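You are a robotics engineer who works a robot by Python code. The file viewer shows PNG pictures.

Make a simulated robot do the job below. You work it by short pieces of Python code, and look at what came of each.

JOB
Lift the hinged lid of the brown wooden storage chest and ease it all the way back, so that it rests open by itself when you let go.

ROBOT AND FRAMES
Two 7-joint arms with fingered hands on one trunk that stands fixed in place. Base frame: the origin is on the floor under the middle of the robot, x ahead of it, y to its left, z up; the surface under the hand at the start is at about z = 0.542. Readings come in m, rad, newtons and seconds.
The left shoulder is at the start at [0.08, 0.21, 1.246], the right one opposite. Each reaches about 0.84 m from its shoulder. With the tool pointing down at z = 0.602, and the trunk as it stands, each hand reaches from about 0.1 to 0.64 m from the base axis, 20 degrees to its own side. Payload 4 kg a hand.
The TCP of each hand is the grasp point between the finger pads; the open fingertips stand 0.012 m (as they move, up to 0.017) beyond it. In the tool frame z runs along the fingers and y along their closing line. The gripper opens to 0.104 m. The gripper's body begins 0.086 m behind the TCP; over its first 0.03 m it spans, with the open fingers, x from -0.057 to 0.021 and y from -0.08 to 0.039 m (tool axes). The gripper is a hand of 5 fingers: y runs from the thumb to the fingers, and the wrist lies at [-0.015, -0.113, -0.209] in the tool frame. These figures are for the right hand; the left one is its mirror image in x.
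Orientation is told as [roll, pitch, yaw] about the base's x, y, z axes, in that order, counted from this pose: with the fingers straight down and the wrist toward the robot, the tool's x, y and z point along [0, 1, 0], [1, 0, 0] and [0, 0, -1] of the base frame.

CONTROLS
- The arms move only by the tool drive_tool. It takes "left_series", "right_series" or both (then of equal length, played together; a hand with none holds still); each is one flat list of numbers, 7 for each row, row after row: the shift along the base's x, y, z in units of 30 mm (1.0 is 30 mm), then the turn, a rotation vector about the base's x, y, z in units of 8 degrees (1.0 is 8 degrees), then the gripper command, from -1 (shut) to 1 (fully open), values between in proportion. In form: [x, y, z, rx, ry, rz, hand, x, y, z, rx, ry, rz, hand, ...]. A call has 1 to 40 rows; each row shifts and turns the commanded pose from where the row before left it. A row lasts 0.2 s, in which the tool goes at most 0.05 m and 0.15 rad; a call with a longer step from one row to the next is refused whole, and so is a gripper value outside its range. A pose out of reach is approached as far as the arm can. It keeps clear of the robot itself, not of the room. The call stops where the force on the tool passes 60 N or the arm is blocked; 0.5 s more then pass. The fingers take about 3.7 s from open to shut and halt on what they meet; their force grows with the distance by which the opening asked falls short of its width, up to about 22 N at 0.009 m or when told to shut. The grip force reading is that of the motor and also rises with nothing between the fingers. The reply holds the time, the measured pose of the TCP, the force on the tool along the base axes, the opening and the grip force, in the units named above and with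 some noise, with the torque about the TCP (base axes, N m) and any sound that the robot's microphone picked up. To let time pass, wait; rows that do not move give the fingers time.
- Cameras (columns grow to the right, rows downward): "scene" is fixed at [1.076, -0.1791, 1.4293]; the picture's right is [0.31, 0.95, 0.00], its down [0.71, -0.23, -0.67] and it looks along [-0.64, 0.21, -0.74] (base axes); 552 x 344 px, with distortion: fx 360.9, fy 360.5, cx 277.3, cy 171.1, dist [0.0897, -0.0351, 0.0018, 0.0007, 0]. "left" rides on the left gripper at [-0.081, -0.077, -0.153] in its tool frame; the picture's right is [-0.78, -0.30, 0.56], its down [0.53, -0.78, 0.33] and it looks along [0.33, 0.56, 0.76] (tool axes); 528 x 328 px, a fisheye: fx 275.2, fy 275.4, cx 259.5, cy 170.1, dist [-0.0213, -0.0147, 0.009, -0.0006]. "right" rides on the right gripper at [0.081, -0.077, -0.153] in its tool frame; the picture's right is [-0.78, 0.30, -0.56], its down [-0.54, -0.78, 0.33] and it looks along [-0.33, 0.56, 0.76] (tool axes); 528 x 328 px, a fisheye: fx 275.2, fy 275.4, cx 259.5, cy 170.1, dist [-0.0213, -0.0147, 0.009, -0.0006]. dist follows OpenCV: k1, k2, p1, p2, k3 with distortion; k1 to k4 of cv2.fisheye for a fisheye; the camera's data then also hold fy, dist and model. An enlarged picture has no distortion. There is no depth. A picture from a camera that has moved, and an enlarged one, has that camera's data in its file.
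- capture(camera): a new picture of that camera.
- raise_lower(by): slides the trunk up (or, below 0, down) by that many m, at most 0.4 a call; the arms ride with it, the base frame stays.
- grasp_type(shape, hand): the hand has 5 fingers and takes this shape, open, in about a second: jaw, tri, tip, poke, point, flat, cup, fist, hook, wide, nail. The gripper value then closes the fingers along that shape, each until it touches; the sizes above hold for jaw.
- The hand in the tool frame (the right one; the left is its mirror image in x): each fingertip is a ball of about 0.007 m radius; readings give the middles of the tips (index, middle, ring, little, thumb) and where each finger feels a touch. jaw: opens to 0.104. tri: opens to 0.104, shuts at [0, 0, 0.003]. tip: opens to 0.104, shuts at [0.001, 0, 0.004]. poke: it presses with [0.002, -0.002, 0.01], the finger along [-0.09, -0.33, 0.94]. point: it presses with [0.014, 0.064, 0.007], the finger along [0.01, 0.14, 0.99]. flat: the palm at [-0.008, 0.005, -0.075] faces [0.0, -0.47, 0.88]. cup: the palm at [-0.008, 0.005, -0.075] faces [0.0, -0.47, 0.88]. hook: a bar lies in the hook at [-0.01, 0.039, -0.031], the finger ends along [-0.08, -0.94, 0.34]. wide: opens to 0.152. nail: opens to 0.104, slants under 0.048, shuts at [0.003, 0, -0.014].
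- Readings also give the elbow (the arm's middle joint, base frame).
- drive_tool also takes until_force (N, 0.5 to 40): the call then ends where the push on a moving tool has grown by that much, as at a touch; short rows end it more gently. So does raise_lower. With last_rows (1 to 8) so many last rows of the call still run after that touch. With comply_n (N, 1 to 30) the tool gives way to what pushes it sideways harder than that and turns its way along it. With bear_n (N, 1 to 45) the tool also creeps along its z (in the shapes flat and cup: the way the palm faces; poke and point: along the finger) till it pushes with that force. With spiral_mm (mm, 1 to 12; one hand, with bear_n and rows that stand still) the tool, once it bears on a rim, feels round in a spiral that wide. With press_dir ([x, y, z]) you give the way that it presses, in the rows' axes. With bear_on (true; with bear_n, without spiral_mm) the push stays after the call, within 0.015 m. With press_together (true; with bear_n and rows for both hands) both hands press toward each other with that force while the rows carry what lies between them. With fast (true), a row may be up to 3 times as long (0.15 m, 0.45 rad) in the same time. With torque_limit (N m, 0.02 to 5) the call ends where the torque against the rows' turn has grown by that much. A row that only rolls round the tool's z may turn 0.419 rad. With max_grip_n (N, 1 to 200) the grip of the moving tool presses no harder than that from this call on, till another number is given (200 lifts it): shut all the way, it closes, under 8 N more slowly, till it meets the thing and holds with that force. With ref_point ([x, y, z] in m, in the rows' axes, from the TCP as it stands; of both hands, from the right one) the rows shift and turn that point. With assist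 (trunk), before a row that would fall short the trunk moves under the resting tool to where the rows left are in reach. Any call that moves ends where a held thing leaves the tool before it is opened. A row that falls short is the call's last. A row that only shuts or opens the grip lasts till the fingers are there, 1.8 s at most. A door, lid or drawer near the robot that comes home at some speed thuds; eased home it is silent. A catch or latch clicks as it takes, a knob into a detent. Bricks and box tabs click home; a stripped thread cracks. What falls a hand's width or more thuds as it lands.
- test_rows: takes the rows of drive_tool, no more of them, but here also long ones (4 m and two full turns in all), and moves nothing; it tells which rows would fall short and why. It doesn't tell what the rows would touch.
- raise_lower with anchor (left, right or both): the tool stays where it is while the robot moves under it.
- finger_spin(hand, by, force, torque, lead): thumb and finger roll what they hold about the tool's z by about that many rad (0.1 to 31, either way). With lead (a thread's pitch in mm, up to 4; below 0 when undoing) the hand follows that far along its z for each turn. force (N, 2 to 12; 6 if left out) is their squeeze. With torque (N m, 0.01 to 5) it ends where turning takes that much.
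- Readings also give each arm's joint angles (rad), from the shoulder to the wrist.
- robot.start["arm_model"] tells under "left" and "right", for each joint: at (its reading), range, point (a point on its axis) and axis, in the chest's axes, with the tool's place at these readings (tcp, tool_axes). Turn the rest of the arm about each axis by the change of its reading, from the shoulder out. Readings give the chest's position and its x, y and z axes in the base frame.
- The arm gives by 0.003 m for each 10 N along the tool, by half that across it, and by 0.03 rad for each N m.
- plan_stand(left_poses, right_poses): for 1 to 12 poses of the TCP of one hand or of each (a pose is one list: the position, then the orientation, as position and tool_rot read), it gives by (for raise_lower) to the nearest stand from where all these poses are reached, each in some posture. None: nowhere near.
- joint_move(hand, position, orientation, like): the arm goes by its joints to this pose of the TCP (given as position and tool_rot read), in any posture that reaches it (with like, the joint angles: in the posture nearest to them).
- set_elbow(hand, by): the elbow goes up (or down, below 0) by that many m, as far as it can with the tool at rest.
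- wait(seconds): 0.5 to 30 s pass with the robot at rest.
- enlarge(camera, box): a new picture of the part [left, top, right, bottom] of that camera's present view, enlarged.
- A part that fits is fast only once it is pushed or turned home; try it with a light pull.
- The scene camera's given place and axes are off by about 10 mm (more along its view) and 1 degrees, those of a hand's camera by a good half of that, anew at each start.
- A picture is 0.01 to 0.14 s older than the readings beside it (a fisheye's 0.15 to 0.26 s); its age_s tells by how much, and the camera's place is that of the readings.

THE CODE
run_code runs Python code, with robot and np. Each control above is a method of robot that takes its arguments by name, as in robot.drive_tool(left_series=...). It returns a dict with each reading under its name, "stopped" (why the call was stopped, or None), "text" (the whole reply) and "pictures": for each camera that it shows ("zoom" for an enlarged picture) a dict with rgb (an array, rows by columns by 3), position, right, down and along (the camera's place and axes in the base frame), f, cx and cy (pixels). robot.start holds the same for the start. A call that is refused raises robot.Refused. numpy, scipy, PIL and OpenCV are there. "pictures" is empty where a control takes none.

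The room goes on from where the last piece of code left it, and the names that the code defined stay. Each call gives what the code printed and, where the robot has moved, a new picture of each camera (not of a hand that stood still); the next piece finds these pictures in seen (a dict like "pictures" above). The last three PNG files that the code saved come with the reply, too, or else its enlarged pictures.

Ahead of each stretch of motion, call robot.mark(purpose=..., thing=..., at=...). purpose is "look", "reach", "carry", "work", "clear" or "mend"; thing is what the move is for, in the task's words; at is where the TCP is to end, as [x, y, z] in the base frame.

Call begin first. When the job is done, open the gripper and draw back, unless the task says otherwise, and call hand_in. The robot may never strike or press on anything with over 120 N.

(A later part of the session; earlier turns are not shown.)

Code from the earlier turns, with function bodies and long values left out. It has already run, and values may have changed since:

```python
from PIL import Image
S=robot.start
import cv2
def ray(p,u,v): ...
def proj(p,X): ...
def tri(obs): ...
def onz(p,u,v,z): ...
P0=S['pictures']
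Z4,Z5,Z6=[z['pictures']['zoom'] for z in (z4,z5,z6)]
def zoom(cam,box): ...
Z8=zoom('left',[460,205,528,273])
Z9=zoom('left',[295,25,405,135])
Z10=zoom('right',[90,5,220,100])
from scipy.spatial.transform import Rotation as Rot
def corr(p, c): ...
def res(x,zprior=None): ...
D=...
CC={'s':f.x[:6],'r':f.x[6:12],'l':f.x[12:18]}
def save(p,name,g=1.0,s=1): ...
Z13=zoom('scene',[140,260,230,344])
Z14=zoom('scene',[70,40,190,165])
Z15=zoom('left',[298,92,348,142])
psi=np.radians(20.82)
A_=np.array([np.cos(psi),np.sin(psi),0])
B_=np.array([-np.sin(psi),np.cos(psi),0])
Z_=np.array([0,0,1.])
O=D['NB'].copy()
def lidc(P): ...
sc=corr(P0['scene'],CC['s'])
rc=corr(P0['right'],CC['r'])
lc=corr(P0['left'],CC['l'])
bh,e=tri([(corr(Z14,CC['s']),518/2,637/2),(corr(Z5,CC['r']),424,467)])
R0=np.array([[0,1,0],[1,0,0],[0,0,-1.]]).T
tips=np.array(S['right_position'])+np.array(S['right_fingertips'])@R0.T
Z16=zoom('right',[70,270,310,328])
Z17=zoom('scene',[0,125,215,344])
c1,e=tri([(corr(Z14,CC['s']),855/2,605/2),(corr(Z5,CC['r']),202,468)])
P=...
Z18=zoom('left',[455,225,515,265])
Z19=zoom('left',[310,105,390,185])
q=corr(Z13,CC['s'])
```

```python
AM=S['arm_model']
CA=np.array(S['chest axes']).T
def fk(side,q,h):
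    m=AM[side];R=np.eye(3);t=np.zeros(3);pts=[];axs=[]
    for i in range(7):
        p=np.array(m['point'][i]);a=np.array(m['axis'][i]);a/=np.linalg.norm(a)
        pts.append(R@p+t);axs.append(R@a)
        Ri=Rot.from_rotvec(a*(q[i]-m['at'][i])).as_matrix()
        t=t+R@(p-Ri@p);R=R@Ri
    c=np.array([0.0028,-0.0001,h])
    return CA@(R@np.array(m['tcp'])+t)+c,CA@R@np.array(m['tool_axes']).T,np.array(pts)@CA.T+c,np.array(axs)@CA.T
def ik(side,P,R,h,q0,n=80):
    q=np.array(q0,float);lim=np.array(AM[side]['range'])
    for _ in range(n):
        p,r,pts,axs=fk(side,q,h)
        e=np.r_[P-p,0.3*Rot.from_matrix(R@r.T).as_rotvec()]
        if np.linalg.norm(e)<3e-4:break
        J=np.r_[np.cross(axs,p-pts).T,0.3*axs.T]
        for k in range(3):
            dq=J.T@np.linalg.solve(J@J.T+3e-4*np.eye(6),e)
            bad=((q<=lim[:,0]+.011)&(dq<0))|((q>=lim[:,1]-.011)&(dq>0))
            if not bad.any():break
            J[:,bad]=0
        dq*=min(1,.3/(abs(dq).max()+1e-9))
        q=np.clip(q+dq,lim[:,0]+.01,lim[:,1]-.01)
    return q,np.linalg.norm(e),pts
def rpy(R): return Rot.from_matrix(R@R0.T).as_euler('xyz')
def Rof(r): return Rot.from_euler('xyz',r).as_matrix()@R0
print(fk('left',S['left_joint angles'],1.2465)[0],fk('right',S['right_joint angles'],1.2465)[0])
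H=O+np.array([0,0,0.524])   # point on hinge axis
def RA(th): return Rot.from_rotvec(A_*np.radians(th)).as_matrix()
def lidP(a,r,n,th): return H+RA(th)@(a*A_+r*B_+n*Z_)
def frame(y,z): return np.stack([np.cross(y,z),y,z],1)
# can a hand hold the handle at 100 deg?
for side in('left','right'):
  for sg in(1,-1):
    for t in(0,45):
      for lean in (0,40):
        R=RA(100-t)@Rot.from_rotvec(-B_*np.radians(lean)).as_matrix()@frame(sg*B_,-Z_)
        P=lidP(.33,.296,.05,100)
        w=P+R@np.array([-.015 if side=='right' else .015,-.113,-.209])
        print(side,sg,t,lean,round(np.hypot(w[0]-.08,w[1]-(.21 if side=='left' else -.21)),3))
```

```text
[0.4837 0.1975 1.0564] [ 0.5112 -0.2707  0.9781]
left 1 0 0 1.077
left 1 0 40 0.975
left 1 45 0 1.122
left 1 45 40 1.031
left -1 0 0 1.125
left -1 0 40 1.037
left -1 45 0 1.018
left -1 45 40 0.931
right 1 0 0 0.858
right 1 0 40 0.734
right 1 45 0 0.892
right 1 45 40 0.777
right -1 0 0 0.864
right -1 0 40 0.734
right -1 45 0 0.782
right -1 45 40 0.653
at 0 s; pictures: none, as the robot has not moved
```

```python
rng=np.random.default_rng(0)
def sols(side,P,R,h,n=14):
    lim=np.array(AM[side]['range']);out=[]
    for k in range(n):
        q0=np.array(AM[side]['at']) if k==0 else (lim.mean(1)+(rng.random(7)-.5)*(lim[:,1]-lim[:,0])*.8)
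        q,e,pts=ik(side,P,R,h,q0,50)
        if e<1e-3: out.append((q,pts))
    return out
def Rgrasp(sg,phi,th):
    # sg=+1 fingers on outer face ; phi: 0 along +A (from near end), 90 from the front edge
    z=np.cos(np.radians(phi))*A_-np.sin(np.radians(phi))*B_
    return RA(th)@frame(sg*Z_,z)
import time
t0=time.time()
for h in (1.0,):
  for sg in (1,-1):
    for phi,(a,r) in ((0,(.03,.28)),(30,(.035,.29)),(60,(.06,.31)),(90,(.08,.315))):
        print('h',h,'sg',sg,'phi',phi)
        q=np.array(AM['right']['at'])
        for th in (20,40,60,80,100,112):
            P=lidP(a,r,.009,th);R=Rgrasp(sg,phi,th)
            q,e,pts=ik('right',P,R,h,q)
            if th in(20,60,112): print('   ',th,round(e,3),q.round(2),'el',pts[3].round(2),'wr',pts[5].round(2))
print(time.time()-t0)
```

```text
h 1.0 sg 1 phi 0
    20 0.0 [-1.06 -0.38  0.31  1.08  0.6   1.53  0.08] el [ 0.01 -0.32  0.73] wr [ 0.18 -0.19  0.52]
    60 0.0 [-0.93 -0.73  0.48  1.87  1.15  0.92  0.34] el [-0.06 -0.38  0.79] wr [ 0.2  -0.25  0.7 ]
    112 0.0 [-1.29 -1.11  1.24  1.67  2.58  0.21  0.41] el [-0.01 -0.47  0.87] wr [ 0.28 -0.46  0.81]
h 1.0 sg 1 phi 30
    20 0.0 [ 0.96 -0.66 -0.57  1.21 -0.29  1.33  0.15] el [-0.04 -0.05  0.77] wr [ 0.16 -0.08  0.56]
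    60 0.0 [ 0.9  -0.75 -0.58  2.2  -0.13 -0.02  0.6 ] el [-0.06 -0.05  0.79] wr [ 0.2  -0.18  0.8 ]
    112 0.0 [ 1.23  0.58 -0.5   1.65  0.69 -1.28  1.2 ] el [ 0.12 -0.35  0.74] wr [ 0.32 -0.49  0.92]
h 1.0 sg 1 phi 60
    20 0.0 [-0.61  0.12 -0.55  1.03 -1.69 -2.    2.09] el [ 0.1  -0.21  0.7 ] wr [0.22 0.05 0.59]
    60 0.0 [-0.26  0.04 -0.25  2.15 -1.15 -1.53  1.37] el [ 0.07 -0.22  0.7 ] wr [ 0.28 -0.1   0.89]
    112 0.0 [ 0.45  0.96  0.38  1.34 -0.08 -1.79  0.68] el [ 0.29 -0.31  0.81] wr [ 0.42 -0.49  1.01]
h 1.0 sg 1 phi 90
    20 0.0 [-1.28  0.71  1.28  0.5  -2.51 -2.    2.12] el [ 0.12 -0.02  0.77] wr [0.32 0.13 0.61]
    60 0.0 [-1.39  1.06  1.41  1.74 -2.07 -1.12  1.09] el [0.11 0.05 0.85] wr [ 0.38 -0.04  0.93]
    112 0.0 [ 0.07  1.72  1.69  0.85 -1.84 -1.34  0.3 ] el [ 0.38 -0.21  1.05] wr [ 0.54 -0.46  1.05]
h 1.0 sg -1 phi 0
    20 0.0 [-0.23 -0.6   0.22  2.02  0.9  -0.7   2.57] el [-0.1  -0.25  0.76] wr [ 0.2  -0.24  0.74]
    60 0.007 [-0.1   0.17  1.03  1.87  1.25 -2.    2.99] el [ 0.12 -0.19  0.7 ] wr [ 0.27 -0.42  0.83]
    112 0.028 [ 1.03  1.11 -1.26  0.04  2.85 -2.    2.99] el [ 0.2  -0.45  0.86] wr [ 0.37 -0.66  0.74]
h 1.0 sg -1 phi 30
    20 0.0 [-0.4  -0.47 -0.15  2.09 -0.44 -0.91 -2.19] el [-0.06 -0.27  0.74] wr [ 0.2  -0.12  0.78]
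    60 0.0 [ 0.45  0.26  0.17  2.13  0.92 -2.   -2.59] el [ 0.13 -0.23  0.71] wr [ 0.28 -0.35  0.94]
    112 0.004 [ 1.02  1.33 -1.59  0.11  2.85 -2.   -2.86] el [ 0.21 -0.47  0.93] wr [ 0.41 -0.69  0.86]
h 1.0 sg -1 phi 60
    20 0.0 [-0.32  0.07 -0.53  1.82 -0.59 -1.69 -1.64] el [ 0.09 -0.22  0.7 ] wr [ 0.27 -0.    0.81]
    60 0.0 [ 0.81  0.8  -0.75  1.99  0.99 -2.   -1.66] el [ 0.21 -0.37  0.78] wr [ 0.37 -0.27  1.02]
    112 0.048 [ 0.89  1.51 -1.89  0.15  2.85 -2.   -2.54] el [ 0.25 -0.46  0.99] wr [ 0.48 -0.64  0.95]
h 1.0 sg -1 phi 90
    20 0.0 [-0.71  0.47 -0.05  1.35 -0.56 -2.   -1.37] el [ 0.17 -0.13  0.72] wr [0.38 0.06 0.82]
    60 0.0 [-0.72  1.4   1.24  1.54 -1.32 -2.   -2.67] el [ 0.29 -0.    0.94] wr [ 0.48 -0.21  1.04]
    112 0.12 [ 0.58  1.65  2.56  0.26 -1.98 -2.   -2.49] el [ 0.33 -0.36  1.04] wr [ 0.55 -0.57  0.98]
0.23952174186706543
at 0 s; pictures: none, as the robot has not moved
```

```python
def rows_from(poses,P,R):
    out=[]
    for p,r,g in poses:
        out+=list((p-P)/.03)+list(np.degrees(Rot.from_matrix(r@R.T).as_rotvec())/8)+[g]
        P,R=p,r
    return [float(x) for x in out]
h=1.06;dz=np.array([0,0,1.2465-h])
PR=np.array(S['right_position']);RR=Rof(S['right_tool_rot'])
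PL=np.array(S['left_position']);RL=Rof(S['left_tool_rot'])
for phi,(a,r) in ((30,(.035,.30)),(45,(.035,.311)),(60,(.045,.315)),(80,(.065,.315))):
    Rg=Rgrasp(1,phi,35);Pg=lidP(a,r,.009,35)
    poses=[(Pg-Rg[:,2]*.085+dz,Rg,0),(Pg+dz,Rg,0)]+[(lidP(a,r,.009,th)+dz,Rgrasp(1,phi,th),0) for th in range(40,116,5)]
    o=robot.test_rows(right_series=rows_from(poses,PR,RR))
    print(phi,o['text'])
    q=np.array(AM['right']['at'])
    for i,(p,r_,g) in enumerate(poses):
        q,e,pts=ik('right',p-dz,r_,h,q)
        if i in(0,1,6,12,17): print('   ',i,round(e,3),q.round(2),'el',pts[3].round(2),'wr',pts[5].round(2),'tcp',(p-dz).round(2))
print(o.keys())
```

```text
30 every row is in reach
right fingertips at the last pose, as now bent (base frame): [[0.552, -0.554, 0.958], [0.543, -0.551, 0.943], [0.529, -0.551, 0.932], [0.506, -0.556, 0.93], [0.51, -0.454, 1.002]]
    0 0.0 [ 0.75 -0.97 -0.36  1.58 -0.22  1.16  0.38] el [-0.11 -0.04  0.91] wr [ 0.09 -0.08  0.69] tcp [ 0.31 -0.15  0.73]
    1 0.0 [ 0.92 -0.75 -0.54  1.44 -0.22  1.03  0.33] el [-0.06 -0.04  0.85] wr [ 0.17 -0.09  0.66] tcp [ 0.4  -0.15  0.7 ]
    6 0.0 [ 0.86 -0.74 -0.5   2.04 -0.11  0.15  0.63] el [-0.07 -0.05  0.85] wr [ 0.2  -0.18  0.81] tcp [ 0.43 -0.25  0.79]
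    12 0.0 [ 0.96 -0.01 -0.32  2.06  0.33 -0.93  0.91] el [ 0.06 -0.19  0.76] wr [ 0.27 -0.35  0.92] tcp [ 0.48 -0.39  0.82]
    17 0.0 [ 1.04  0.5  -0.22  1.48  0.65 -1.23  1.01] el [ 0.14 -0.32  0.79] wr [ 0.33 -0.51  0.92] tcp [ 0.53 -0.51  0.79]
45 every row is in reach
right fingertips at the last pose, as now bent (base frame): [[0.554, -0.557, 0.966], [0.542, -0.557, 0.954], [0.526, -0.559, 0.946], [0.504, -0.567, 0.949], [0.511, -0.458, 1.012]]
    0 0.0 [ 0.15 -0.63 -0.8   1.61 -2.3  -1.42  2.42] el [-0.11 -0.2   0.83] wr [ 0.11 -0.01  0.73] tcp [ 0.32 -0.12  0.74]
    1 0.0 [ 0.24 -0.43 -0.76  1.48 -2.2  -1.3   2.46] el [-0.06 -0.19  0.79] wr [ 0.18 -0.04  0.7 ] tcp [ 0.39 -0.15  0.71]
    6 0.0 [ 0.48 -0.54 -0.6   2.14 -1.43 -0.68  1.84] el [-0.08 -0.14  0.81] wr [ 0.22 -0.14  0.86] tcp [ 0.43 -0.24  0.8 ]
    12 0.0 [ 0.74  0.19 -0.23  2.09  0.08 -1.31  1.01] el [ 0.1  -0.24  0.76] wr [ 0.3  -0.34  0.97] tcp [ 0.48 -0.39  0.84]
    17 0.0 [ 0.88  0.67 -0.07  1.4   0.46 -1.49  0.92] el [ 0.19 -0.34  0.81] wr [ 0.37 -0.52  0.97] tcp [ 0.53 -0.51  0.8 ]
60 every row is in reach
right fingertips at the last pose, as now bent (base frame): [[0.564, -0.554, 0.968], [0.549, -0.557, 0.959], [0.533, -0.561, 0.955], [0.513, -0.57, 0.964], [0.52, -0.456, 1.015]]
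    0 0.0 [ 0.1  -0.09 -1.3   1.53 -1.74 -2.    1.9 ] el [ 0.04 -0.23  0.76] wr [0.16 0.05 0.76] tcp [ 0.34 -0.1   0.75]
    1 0.0 [ 0.15 -0.12 -1.04  1.42 -1.74 -1.72  2.07] el [ 0.03 -0.22  0.76] wr [0.22 0.01 0.72] tcp [ 0.4  -0.14  0.71]
    6 0.0 [ 0.33 -0.2  -0.76  2.09 -1.27 -1.3   1.55] el [ 0.   -0.2   0.77] wr [ 0.26 -0.1   0.89] tcp [ 0.44 -0.24  0.8 ]
    12 0.0 [ 0.7   0.43 -0.36  2.   -0.08 -1.63  1.04] el [ 0.16 -0.28  0.78] wr [ 0.34 -0.32  1.01] tcp [ 0.49 -0.38  0.84]
    17 0.0 [ 0.82  0.85 -0.14  1.24  0.33 -1.64  0.87] el [ 0.22 -0.37  0.85] wr [ 0.42 -0.52  1.01] tcp [ 0.54 -0.51  0.81]
80 every row is in reach
right fingertips at the last pose, as now bent (base frame): [[0.582, -0.546, 0.966], [0.566, -0.552, 0.962], [0.55, -0.558, 0.963], [0.535, -0.569, 0.978], [0.538, -0.449, 1.015]]
    0 0.0 [-1.58  0.38  0.7   1.23 -1.84 -2.    1.69] el [ 0.07 -0.11  0.78] wr [0.25 0.13 0.78] tcp [ 0.38 -0.07  0.76]
    1 0.0 [-1.48  0.28  0.76  1.19 -1.76 -1.85  1.84] el [ 0.07 -0.14  0.77] wr [0.29 0.07 0.74] tcp [ 0.42 -0.13  0.71]
    6 0.0 [-1.3   0.31  0.91  1.85 -1.4  -1.55  1.23] el [ 0.09 -0.13  0.77] wr [ 0.34 -0.06  0.92] tcp [ 0.46 -0.23  0.8 ]
    12 0.0 [-0.49  0.95  1.03  1.75 -1.   -1.45  0.35] el [ 0.28 -0.08  0.88] wr [ 0.42 -0.29  1.04] tcp [ 0.51 -0.38  0.84]
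    17 0.0 [ 0.19  1.3   1.11  0.94 -0.98 -1.52  0.29] el [ 0.36 -0.25  0.97] wr [ 0.51 -0.5   1.04] tcp [ 0.56 -0.5   0.81]
dict_keys(['stopped', 'text', 'every row is in reach', 'right fingertips at the last pose, as now bent (base frame)', 'pictures'])
at 0 s; pictures: scene
```

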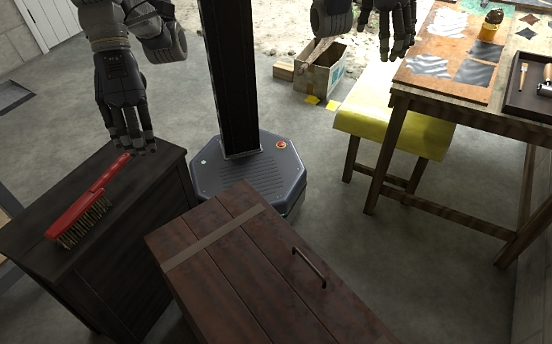

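```python
ft=onz(sc,368,214,0);print('leg foot',ft, onz(sc,500,267,0))
for z in (.6,.65,.7,.75,.8,.85): print(z,proj(sc,ft+[0,0,z]),onz(sc,391,88,z),onz(sc,551,122,z),onz(sc,425,0,z))
print('column',[onz(sc,*uv,.28) for uv in((224,157),(260,149))])
def Rleft(t,lean=15):
    Rb=frame(-B_,-Z_)
    return RA(-t)@Rot.from_rotvec(-B_*np.radians(lean)).as_matrix()@Rb
print(Rleft(20),rpy(Rleft(20)))
for h in (1.06,1.08):
    dz=np.array([0,0,1.2465-h])
    Rg=Rleft(20);Pg=lidP(.337,.296,.05,0)+Rg[:,2]*.008
    poses=[(Pg-Rg[:,2]*.07+dz,Rg,0),(Pg+dz,Rg,0)]
    for th in range(5,46,5):
        R=Rleft(20-th*.5);poses.append((lidP(.337,.296,.05,th)+R[:,2]*.008+dz,R,0))
    o=robot.test_rows(left_series=rows_from(poses,PL,RL));print(h,o['text'])
    q=np.array(AM['left']['at'])
    for i,(p,r_,g) in enumerate(poses):
        q,e,pts=ik('left',p-dz,r_,h,q)
        print('   ',i,round(e,3),q.round(2),'el',pts[3].round(2),'wr',pts[5].round(2),'tcp',(p-dz).round(2))
```

```text
leg foot [0.2569 0.5041 0.    ] [0.6528 0.8967 0.    ]
0.6 [[398.8525 115.4741]] [0.106  0.5562 0.6   ] [0.4422 0.9486 0.6   ] [-0.4928  1.0655  0.6   ]
0.65 [[402.5578 103.9227]] [0.1647 0.5114 0.65  ] [0.4806 0.8801 0.65  ] [-0.398  0.99   0.65 ]
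0.7 [[406.5261  91.6052]] [0.2234 0.4667 0.7   ] [0.519  0.8117 0.7   ] [-0.3031  0.9145  0.7   ]
0.75 [[410.7866  78.4376]] [0.2821 0.422  0.75  ] [0.5574 0.7432 0.75  ] [-0.2082  0.8389  0.75  ]
0.8 [[415.3724  64.323 ]] [0.3408 0.3772 0.8   ] [0.5958 0.6748 0.8   ] [-0.1134  0.7634  0.8   ]
0.85 [[420.321   49.1505]] [0.3995 0.3325 0.85  ] [0.6341 0.6063 0.85  ] [-0.0185  0.6879  0.85  ]
column [array([-0.0457, -0.0941,  0.28  ]), array([-0.0455,  0.0699,  0.28  ])]
[[ 0.8714  0.334   0.3593]
 [ 0.4261 -0.8783 -0.2168]
 [ 0.2432  0.342  -0.9077]] [ 0.2618 -0.3491 -1.2074]
1.06 every row is in reach
left fingertips at the last pose, as now bent (base frame): [[0.718, -0.164, 0.94], [0.734, -0.159, 0.944], [0.749, -0.155, 0.952], [0.757, -0.149, 0.974], [0.682, -0.052, 0.948]]
    0 0.0 [-0.01  0.62 -0.17  0.82  1.06 -0.88 -1.55] el [0.24 0.21 0.8 ] wr [0.54 0.17 0.79] tcp [0.64 0.02 0.63]
    1 0.0 [-0.11  0.84 -0.06  0.24  1.33 -0.73 -2.  ] el [0.29 0.19 0.84] wr [0.56 0.15 0.72] tcp [0.66 0.   0.57]
    2 0.0 [-0.1   0.8  -0.17  0.43  1.19 -0.74 -1.74] el [0.28 0.19 0.84] wr [0.57 0.14 0.75] tcp [ 0.66 -0.    0.59]
    3 0.0 [-0.09  0.8  -0.24  0.54  1.07 -0.76 -1.54] el [0.28 0.2  0.84] wr [0.57 0.13 0.79] tcp [ 0.67 -0.01  0.62]
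    4 0.0 [-0.1   0.83 -0.29  0.6   0.97 -0.8  -1.37] el [0.29 0.2  0.84] wr [0.58 0.11 0.82] tcp [ 0.67 -0.02  0.64]
    5 0.0 [-0.12  0.88 -0.33  0.63  0.89 -0.84 -1.24] el [0.3  0.19 0.85] wr [0.58 0.1  0.85] tcp [ 0.67 -0.03  0.66]
    6 0.0 [-0.15  0.95 -0.36  0.61  0.83 -0.88 -1.14] el [0.31 0.18 0.87] wr [0.59 0.08 0.88] tcp [ 0.68 -0.04  0.69]
    7 0.0 [-0.19  1.03 -0.38  0.56  0.78 -0.91 -1.06] el [0.32 0.17 0.89] wr [0.6  0.05 0.9 ] tcp [ 0.68 -0.06  0.71]
    8 0.0 [-0.24  1.12 -0.4   0.47  0.75 -0.92 -1.01] el [0.34 0.16 0.91] wr [0.61 0.03 0.93] tcp [ 0.69 -0.07  0.73]
    9 0.0 [-0.31  1.25 -0.41  0.3   0.75 -0.91 -1.  ] el [0.35 0.13 0.95] wr [0.62 0.   0.95] tcp [ 0.7  -0.09  0.74]
    10 0.004 [-0.4   1.4  -0.41  0.04  0.75 -0.87 -1.03] el [0.35 0.1  0.99] wr [ 0.62 -0.02  0.97] tcp [ 0.7  -0.11  0.76]
1.08 left hand would fall short: row 11 (row 11: joint 4 at its end (1 is at the shoulder); short by 0.008 m and 0.017 rad; the last pose is in reach with the trunk moved by -0.05 m; with assist the robot looks for a place from which the rows are in reach)
left fingertips at the last pose, as now bent (base frame): [[0.718, -0.164, 0.92], [0.734, -0.159, 0.924], [0.749, -0.155, 0.932], [0.757, -0.149, 0.954], [0.682, -0.052, 0.928]]
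    0 0.0 [-0.02  0.63 -0.17  0.74  1.11 -0.84 -1.63] el [0.24 0.21 0.83] wr [0.54 0.17 0.79] tcp [0.64 0.02 0.63]
    1 0.003 [-0.12  0.91 -0.01  0.04  1.43 -0.7  -2.2 ] el [0.3  0.18 0.88] wr [0.56 0.15 0.72] tcp [0.66 0.   0.57]
    2 0.0 [-0.11  0.84 -0.14  0.28  1.29 -0.7  -1.89] el [0.29 0.19 0.87] wr [0.57 0.14 0.75] tcp [ 0.66 -0.    0.59]
    3 0.0 [-0.1   0.83 -0.24  0.43  1.16 -0.72 -1.64] el [0.29 0.19 0.86] wr [0.57 0.13 0.79] tcp [ 0.67 -0.01  0.62]
    4 0.0 [-0.11  0.84 -0.31  0.52  1.04 -0.75 -1.45] el [0.29 0.19 0.87] wr [0.58 0.11 0.82] tcp [ 0.67 -0.02  0.64]
    5 0.0 [-0.12  0.89 -0.36  0.55  0.95 -0.78 -1.3 ] el [0.3  0.19 0.88] wr [0.58 0.1  0.85] tcp [ 0.67 -0.03  0.66]
    6 0.0 [-0.15  0.95 -0.39  0.55  0.88 -0.82 -1.19] el [0.31 0.18 0.89] wr [0.59 0.08 0.88] tcp [ 0.68 -0.04  0.69]
    7 0.0 [-0.19  1.02 -0.42  0.5   0.83 -0.85 -1.1 ] el [0.32 0.17 0.91] wr [0.6  0.05 0.9 ] tcp [ 0.68 -0.06  0.71]
    8 0.0 [-0.24  1.12 -0.43  0.41  0.81 -0.87 -1.05] el [0.34 0.16 0.93] wr [0.61 0.03 0.93] tcp [ 0.69 -0.07  0.73]
    9 0.0 [-0.32  1.25 -0.44  0.23  0.8  -0.86 -1.05] el [0.35 0.13 0.97] wr [0.62 0.   0.95] tcp [ 0.7  -0.09  0.74]
    10 0.007 [-0.4   1.37 -0.44  0.04  0.8  -0.83 -1.05] el [0.35 0.11 1.  ] wr [ 0.62 -0.02  0.97] tcp [ 0.7  -0.11  0.76]
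at 0 s; pictures: scene
```

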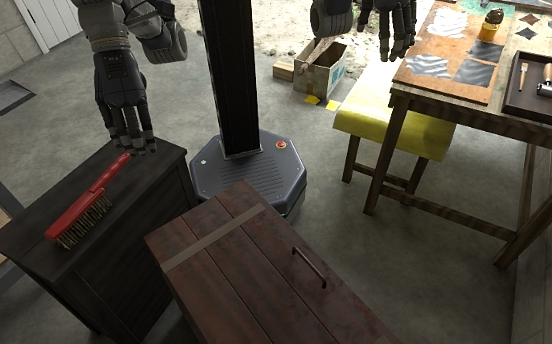

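```python
Rg=Rleft(20);Pg=lidP(.337,.296,.05,0)+Rg[:,2]*.008
robot.mark(purpose='reach',thing='handle on the lid of the brown wooden storage chest',at=[float(x) for x in Pg])
o=robot.raise_lower(by=-0.2065)
print(o['text'])
```

```text
time_s: 3.1
left_position: [0.4866, 0.1969, 0.8487]
left_tool_rot: [-0.001, 0.0, 0.0]
left_wrist_force: [0.1, 0.0, 0.6]
left_ft_torque: [0.02, -0.02, -0.02]
left_gripper_width: 0.1038
left_gripper_force: 0.0
left_shape: jaw
left_fingertips: [[-0.0065, 0.0582, 0.0026], [0.0107, 0.0593, 0.0046], [0.0284, 0.0595, -0.0002], [0.042, 0.0566, -0.0188], [-0.0001, -0.0592, 0.0026]]
left_joint angles: [0.026, 0.641, -0.021, 1.998, 0.017, -1.991, 0.007]
left_elbow: [0.2426, 0.2133, 0.786]
right_position: [0.5137, -0.2718, 0.7706]
right_tool_rot: [0.0, 0.002, -0.001]
right_wrist_force: [-0.1, 1.2, 0.0]
right_ft_torque: [0.02, -0.01, 0.02]
right_gripper_width: 0.1037
right_gripper_force: 0.1
right_shape: jaw
right_fingertips: [[0.006, 0.0572, 0.0029], [-0.0112, 0.0588, 0.0044], [-0.0278, 0.06, 0.0], [-0.043, 0.0559, -0.019], [0.0002, -0.0583, 0.0023]]
right_joint angles: [0.009, 0.489, 0.281, 1.838, 0.051, -1.688, -0.279]
right_elbow: [0.2045, -0.2027, 0.7677]
trunk travel left (down, up): [-0.415, 0.425]
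chest position: [0.002, 0.0001, 1.0387]
chest axes: [[1.0, 0.0, -0.0023], [0.0, 1.0, 0.0001], [0.0023, -0.0001, 1.0]]
at 3 s; pictures: scene, right, left
```

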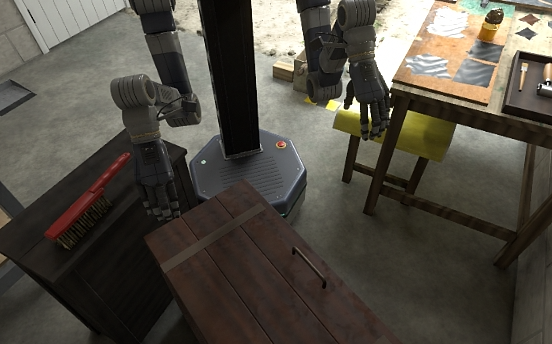

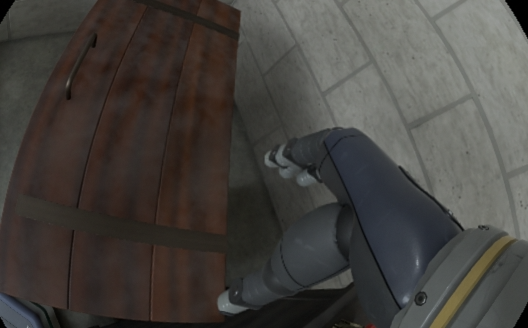

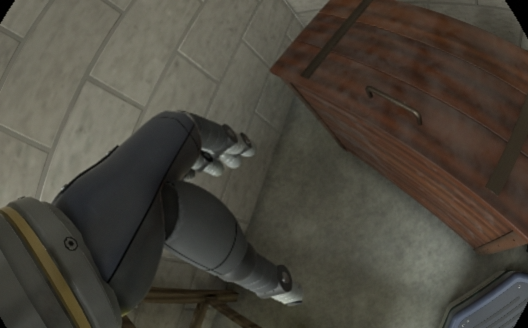

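```python
last=o
def overlay(p,k,pts,name,g=0.7,s=2):
    im=(255*(p['rgb']/255.)**g).astype(np.uint8)
    im=cv2.resize(im,None,fx=s,fy=s,interpolation=cv2.INTER_CUBIC)
    for u,v in proj(corr(p,CC[k]),np.array(pts)):
        if abs(u)<5000 and abs(v)<5000: cv2.circle(im,(int(round((u+.5)*s-.5)),int(round((v+.5)*s-.5))),3,(0,255,0),1)
    Image.fromarray(im).save(name)
hp=[D['hnf'],D['hff']]+[lidP(a,.296,.05,0) for a in(.302,.32,.337,.362,.40,.4215)]
Y1=zoom('right',[35,20,125,110]);overlay(Y1,'r',hp,'a.png')
Y2=zoom('left',[355,65,435,145]);overlay(Y2,'l',hp,'b.png')
from scipy.spatial.transform import Slerp
def ease(n): 
    s=np.arange(1,n+1)/n;return s*s*(3-2*s)
def path(P0_,R0_,g0,P1,R1,g1,n,via=None):
    sl=Slerp([0,1],Rot.from_matrix([R0_,R1]));out=[]
    via=(P0_+P1)/2 if via is None else np.array(via)
    for i,s in enumerate(ease(n)):
        out.append(((1-s)**2*P0_+2*s*(1-s)*via+s*s*P1,sl(s).as_matrix(),g0+(g1-g0)*min(1,(i+1)/(n-2))))
    return out
def cur(o,side): return np.array(o[side+'_position']),Rof(o[side+'_tool_rot'])
PL,RL=cur(last,'left');PR,RR=cur(last,'right')
gL=-1+2*.036/.104;gR=-1+2*.064/.104
PHI=62;GA,GR=.06,.314;TH0=35
RgR=Rgrasp(1,PHI,TH0);PgR=lidP(GA,GR,.009,TH0)
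pl=path(PL,RL,1,Pg-Rg[:,2]*.055,Rg,gL,20,via=Pg-Rg[:,2]*.19)
pr=path(PR,RR,1,PgR-RgR[:,2]*.088,RgR,gR,20)
ls=rows_from(pl,PL,RL);rs=rows_from(pr,PR,RR)
for s in(ls,rs):
    m=np.array(s).reshape(-1,7);print(np.linalg.norm(m[:,:3],axis=1).max()*.03,np.radians(np.linalg.norm(m[:,3:6],axis=1).max()*8))
print(robot.test_rows(left_series=ls,right_series=rs)['text'])
```

```text
0.025832119411227636 0.09197295165545201
0.018148346939115993 0.10305974699351482
every row is in reach
left fingertips at the last pose, as now bent (base frame): [[0.656, -0.039, 0.632], [0.671, -0.032, 0.636], [0.685, -0.025, 0.644], [0.69, -0.012, 0.664], [0.621, 0.067, 0.595]]
right fingertips at the last pose, as now bent (base frame): [[0.37, -0.117, 0.803], [0.36, -0.129, 0.799], [0.345, -0.139, 0.796], [0.321, -0.138, 0.8], [0.342, -0.058, 0.706]]
at 3 s; pictures: scene, a.png, b.png
```

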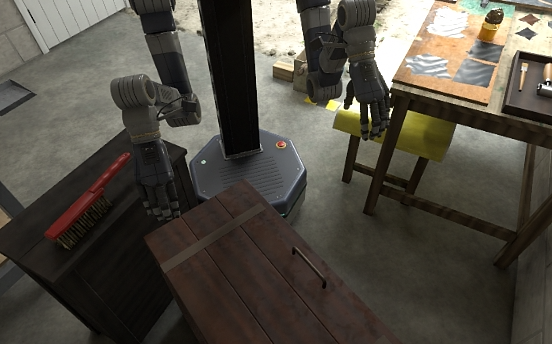

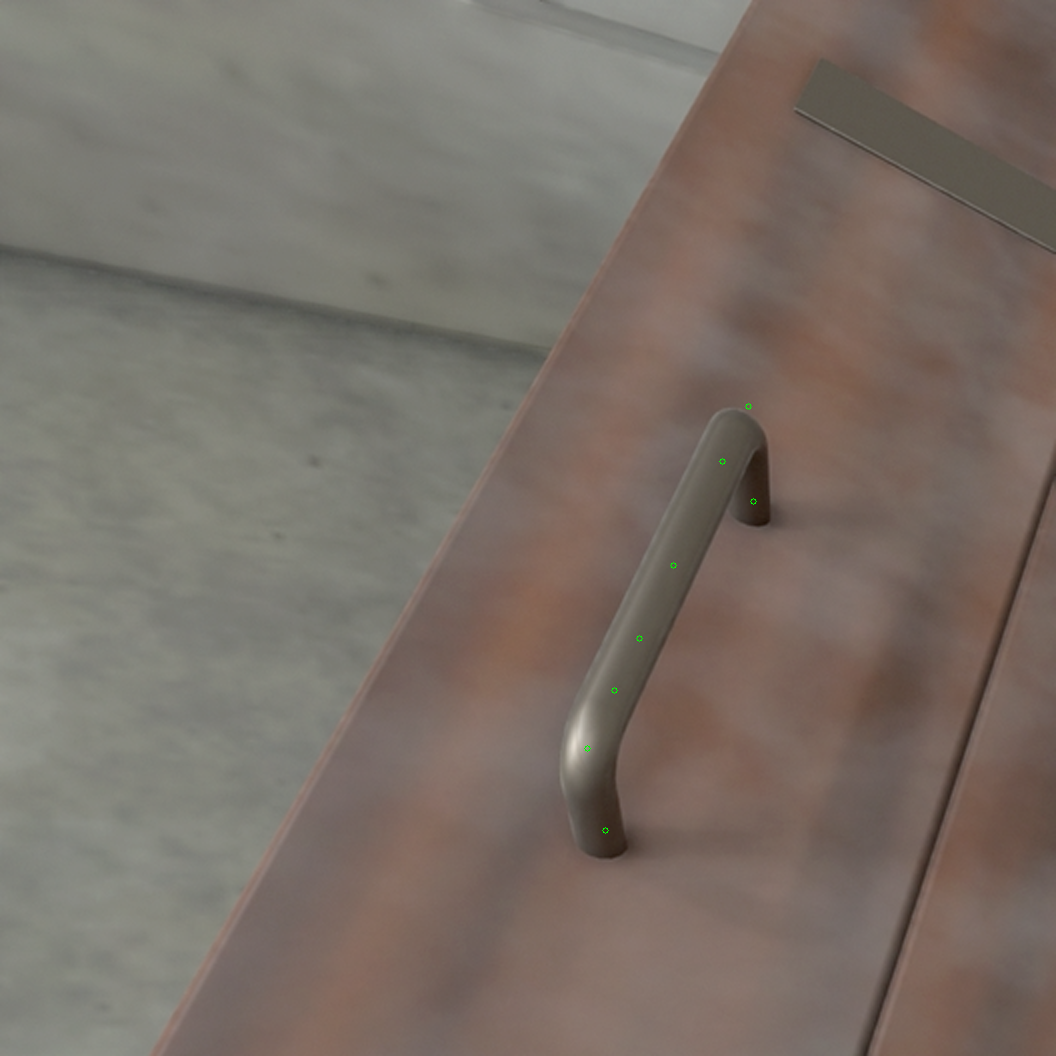

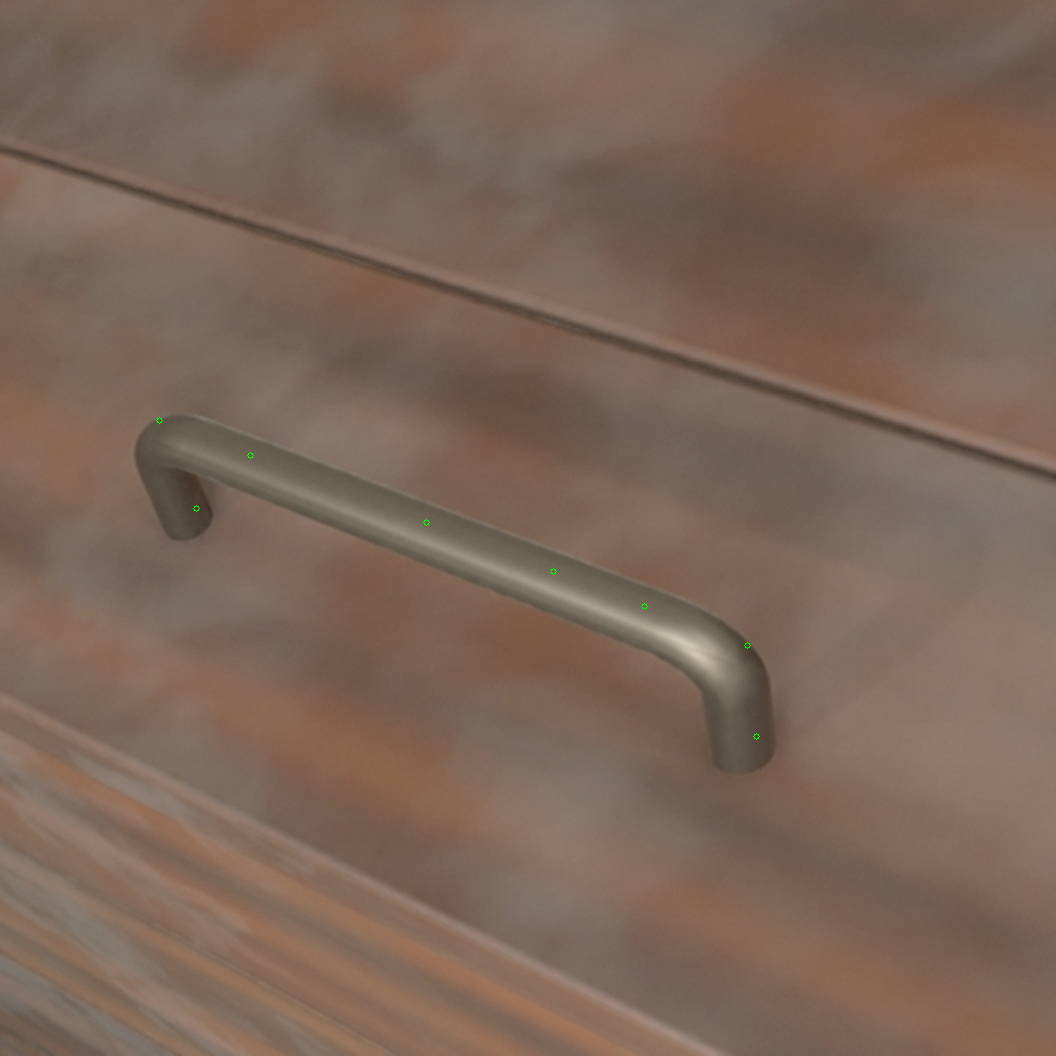

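```python
robot.mark(purpose='reach',thing='handle on the lid of the brown wooden storage chest',at=[float(x) for x in Pg])
last=robot.drive_tool(left_series=ls,right_series=rs)
print(last['text'])
```

```text
time_s: 10.4
left_position: [0.6405, 0.0153, 0.6148]
left_tool_rot: [0.255, -0.348, -1.2]
left_wrist_force: [-0.1, 0.5, -0.2]
left_ft_torque: [-0.04, 0.01, 0.01]
left_gripper_width: 0.0362
left_gripper_force: 0.1
left_shape: jaw
left_fingertips: [[-0.0066, 0.025, 0.0044], [0.0103, 0.0244, 0.0044], [0.0275, 0.0258, 0.0003], [0.0432, 0.0264, -0.0124], [-0.0004, -0.0257, 0.0029]]
left_joint angles: [-0.026, 0.634, -0.148, 0.831, 1.035, -0.883, -1.52]
left_elbow: [0.2425, 0.2079, 0.7879]
right_position: [0.3533, -0.0895, 0.7556]
right_tool_rot: [0.481, -0.959, -1.197]
right_wrist_force: [0.2, 0.3, -0.2]
right_ft_torque: [0.01, -0.01, 0.02]
right_gripper_width: 0.0648
right_gripper_force: 0.0
right_shape: jaw
right_fingertips: [[0.0062, 0.0391, 0.0038], [-0.0115, 0.0387, 0.0039], [-0.0268, 0.039, -0.0004], [-0.0434, 0.0413, -0.0115], [-0.0001, -0.0398, 0.0027]]
right_joint angles: [0.639, -0.459, -1.431, 1.55, -2.11, -1.641, 1.916]
right_elbow: [-0.0402, -0.1447, 0.7745]
left joints allow a turn about the tool's z of: [0.873, -1.047]
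right joints allow a turn about the tool's z of: [0.0, -1.571]
trunk travel left (down, up): [-0.415, 0.425]
chest position: [0.0015, 0.0006, 1.0384]
chest axes: [[1.0, 0.0, -0.0018], [0.0, 1.0, -0.0004], [0.0018, 0.0004, 1.0]]
at 10 s; pictures: scene, right, left
```

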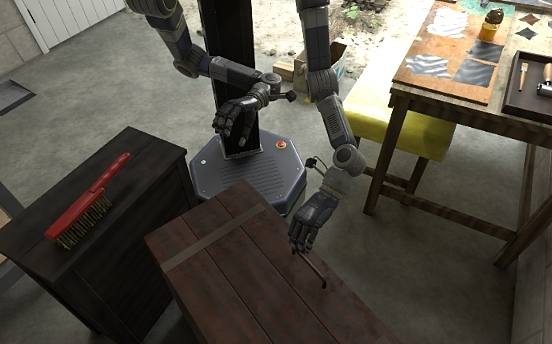

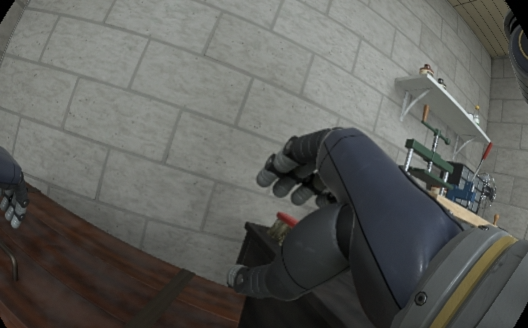

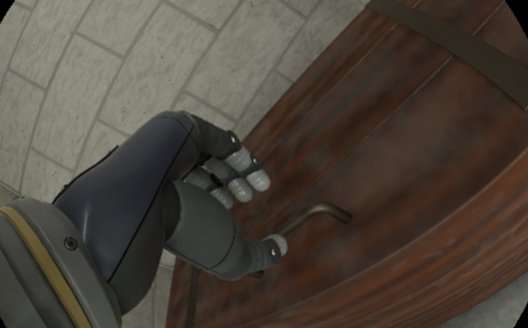

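```python
def tipsW(o,side):
    P,R=cur(o,side);return list(P+np.array(o[side+'_fingertips'])@R.T)
tl=tipsW(last,'left')
Y3=zoom('left',[200,140,370,300]);overlay(Y3,'l',hp+tl,'a.png')
Y4=zoom('scene',[270,205,350,300]);overlay(Y4,'s',hp+tl,'b.png')
Y5=zoom('right',[0,185,60,295]);overlay(Y5,'r',hp+tl,'c.png')
```

```text
at 10 s; pictures: a.png, b.png, c.png
```

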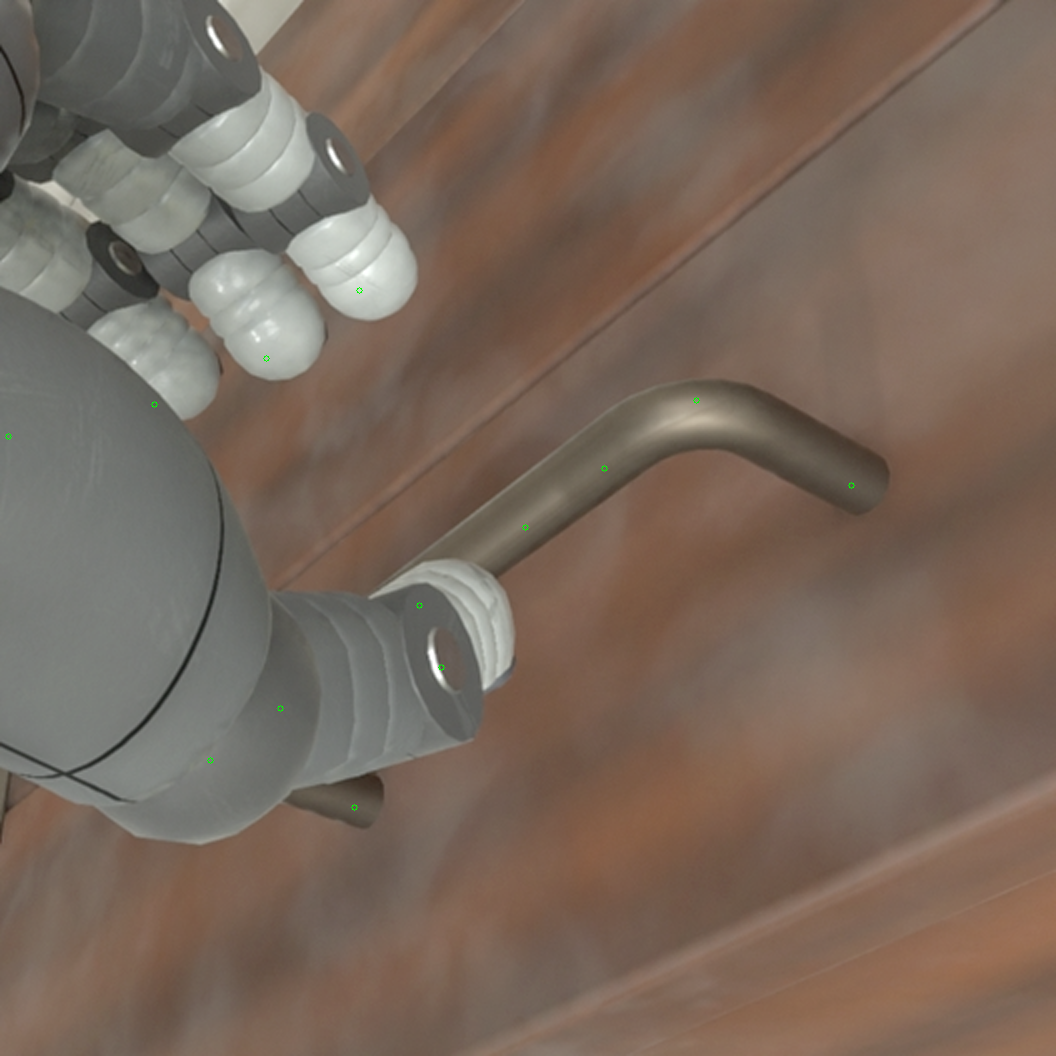

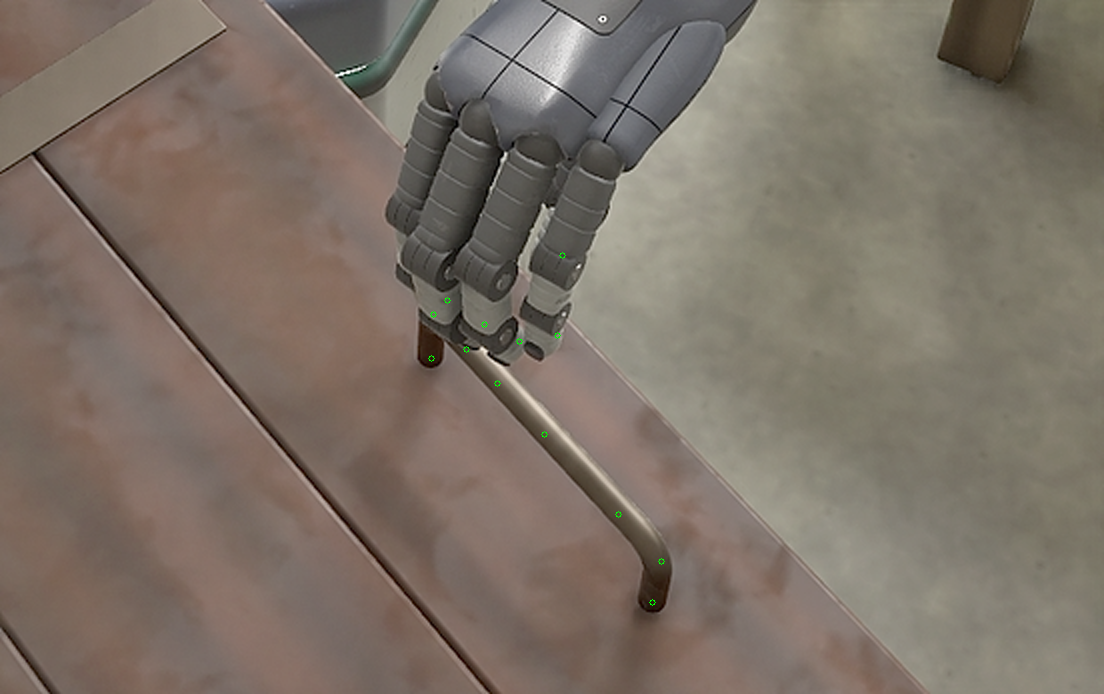

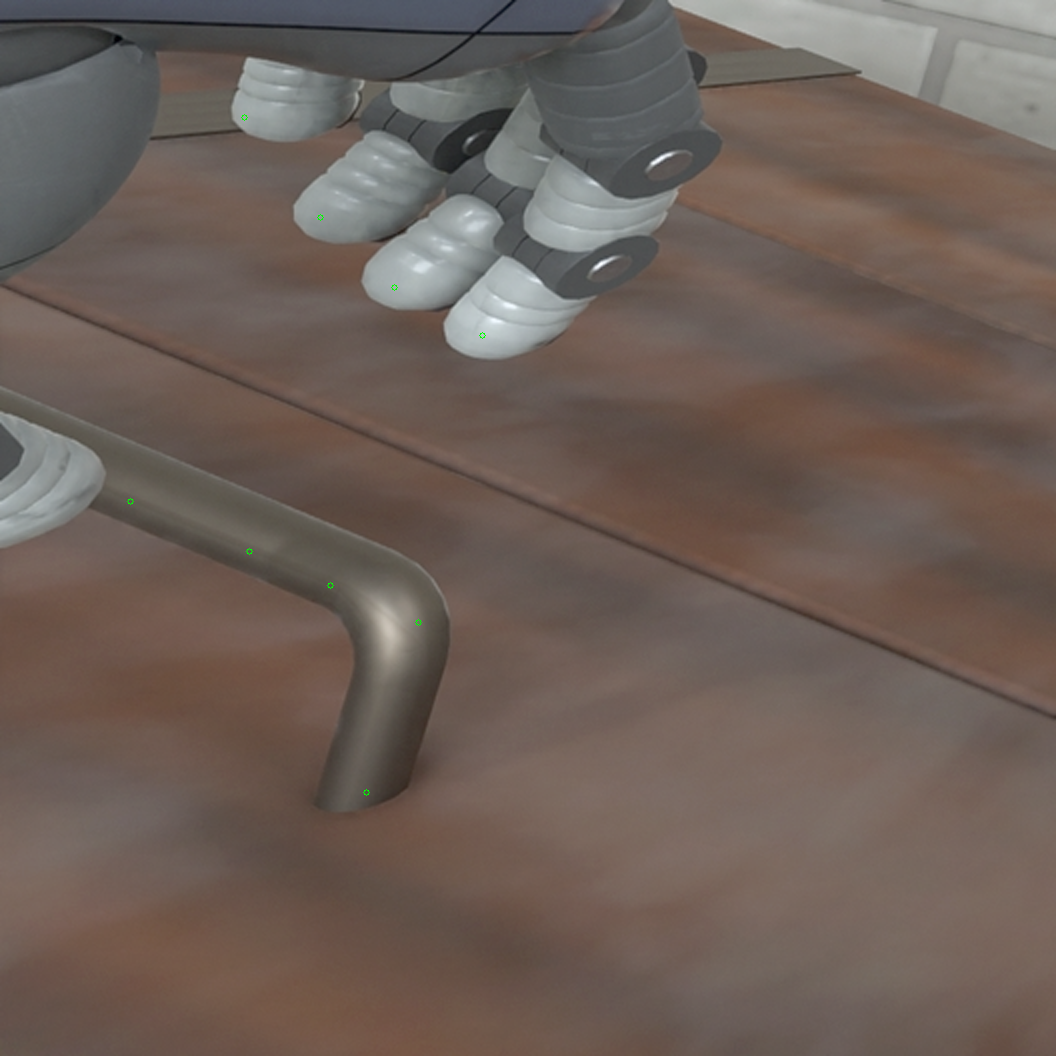

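```python
T0=17;HA,HR,HN=.336,.296,.052
Rg=Rleft(T0);Pg=lidP(HA,HR,HN,0)+Rg[:,2]*.009
cmdL=(pl[-1][0],pl[-1][1]);cmdR=(pr[-1][0],pr[-1][1])
p2=path(cmdL[0],cmdL[1],gL,Pg,Rg,gL,6)
robot.mark(purpose='reach',thing='handle on the lid of the brown wooden storage chest',at=[float(x) for x in Pg])
last=robot.drive_tool(left_series=rows_from(p2,*cmdL),until_force=6)
def show(o,side):
    for k,v in o.items():
        if k in('stopped','time_s') or (k.startswith(side)) or 'sound' in k or 'touch' in k: print(k,v)
show(last,'left');print(Pg,rpy(Rg))
if last['stopped'] is None:
    last=robot.drive_tool(left_series=[0,0,0,0,0,0,-1]*2)
    print(last['text'])
```

```text
stopped None
time_s 13.0
left_position [0.6588, 0.0014, 0.5675]
left_tool_rot [0.256, -0.298, -1.204]
left_wrist_force [0.6, -0.1, 0.9]
left_ft_torque [0.03, -0.01, -0.02]
left_gripper_width 0.0362
left_gripper_force 0.1
left_shape jaw
left_fingertips [[-0.0066, 0.025, 0.0044], [0.0103, 0.0244, 0.0044], [0.0275, 0.0258, 0.0003], [0.0432, 0.0264, -0.0124], [-0.0004, -0.0257, 0.0029]]
left_joint angles [-0.101, 0.775, -0.112, 0.466, 1.131, -0.757, -1.726]
left_elbow [0.277, 0.1933, 0.813]
left joints allow a turn about the tool's z of [0.349, -0.698]
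[0.6602 0.0029 0.5677] [ 0.2618 -0.2967 -1.2074]
time_s: 15.9
left_position: [0.6593, 0.0038, 0.5642]
left_tool_rot: [0.254, -0.296, -1.207]
left_wrist_force: [-0.4, 1.1, -6.7]
left_mean force: [0.44, -0.12, -0.51]
left_ft_torque: [-0.09, -0.06, -0.02]
left_gripper_width: 0.0002
left_gripper_force: 22.0
left_shape: jaw
left_fingertips: [[-0.0068, 0.0009, 0.0043], [0.0102, -0.0014, 0.0022], [0.0285, 0.0064, 0.0002], [0.0431, 0.0023, -0.0121], [0.0013, -0.0055, 0.0026]]
left_touch: [[-0.0082, 0.003, -0.0135], -, [0.0288, 0.0026, -0.0019], -, [0.0005, -0.005, -0.0062]]
left_joint angles: [-0.099, 0.775, -0.11, 0.463, 1.133, -0.757, -1.733]
left_elbow: [0.2734, 0.1929, 0.8078]
right_position: [0.3536, -0.0896, 0.7551]
right_tool_rot: [0.481, -0.959, -1.198]
right_wrist_force: [-0.7, 0.6, 0.5]
right_mean force: [0.02, 0.03, 0.02]
right_ft_torque: [-0.04, 0.04, 0.02]
right_gripper_width: 0.0648
right_gripper_force: 0.0
right_shape: jaw
right_fingertips: [[0.0062, 0.0391, 0.0038], [-0.0115, 0.0387, 0.0039], [-0.0268, 0.039, -0.0004], [-0.0434, 0.0413, -0.0115], [-0.0001, -0.0398, 0.0027]]
right_joint angles: [0.634, -0.459, -1.428, 1.552, -2.11, -1.642, 1.916]
right_elbow: [-0.0426, -0.1467, 0.7711]
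left joints allow a turn about the tool's z of: [0.349, -0.698]
trunk travel left (down, up): [-0.415, 0.425]
chest position: [0.0041, 0.0009, 1.0385]
chest axes: [[1.0, 0.0001, -0.0034], [-0.0001, 1.0, -0.0005], [0.0034, 0.0005, 1.0]]
at 16 s; pictures: scene, left
```

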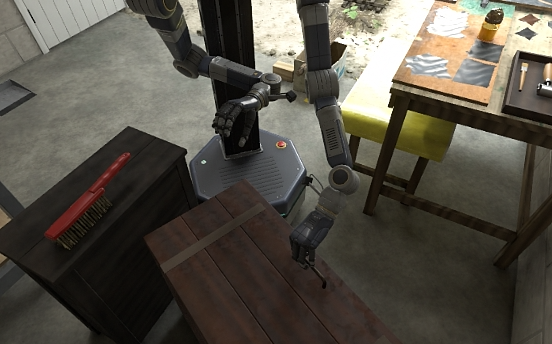

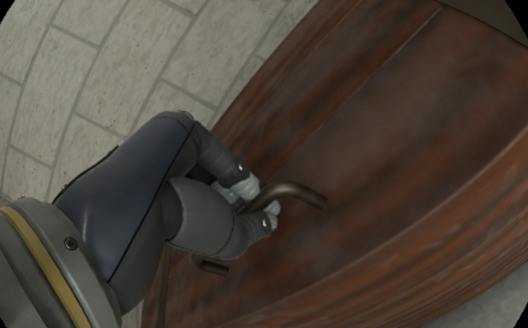

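```python
tl=tipsW(last,'left')
hp=[lidP(a,HR,HN,0) for a in(.302,.32,.337,.362,.40,.4215)]
Y3=zoom('left',[200,150,335,285]);overlay(Y3,'l',hp+tl,'a.png')
Y5=zoom('right',[0,205,45,290]);overlay(Y5,'r',hp+tl,'c.png')
P,R=cur(last,'left');print([R.T@(p-P) for p in hp])
```

```text
[array([-0.0317,  0.0021, -0.0203]), array([-0.0143,  0.0021, -0.0158]), array([ 0.0021,  0.0021, -0.0115]), array([ 0.0263,  0.0021, -0.0052]), array([0.0631, 0.0022, 0.0043]), array([0.0839, 0.0022, 0.0097])]
at 16 s; pictures: a.png, c.png
```

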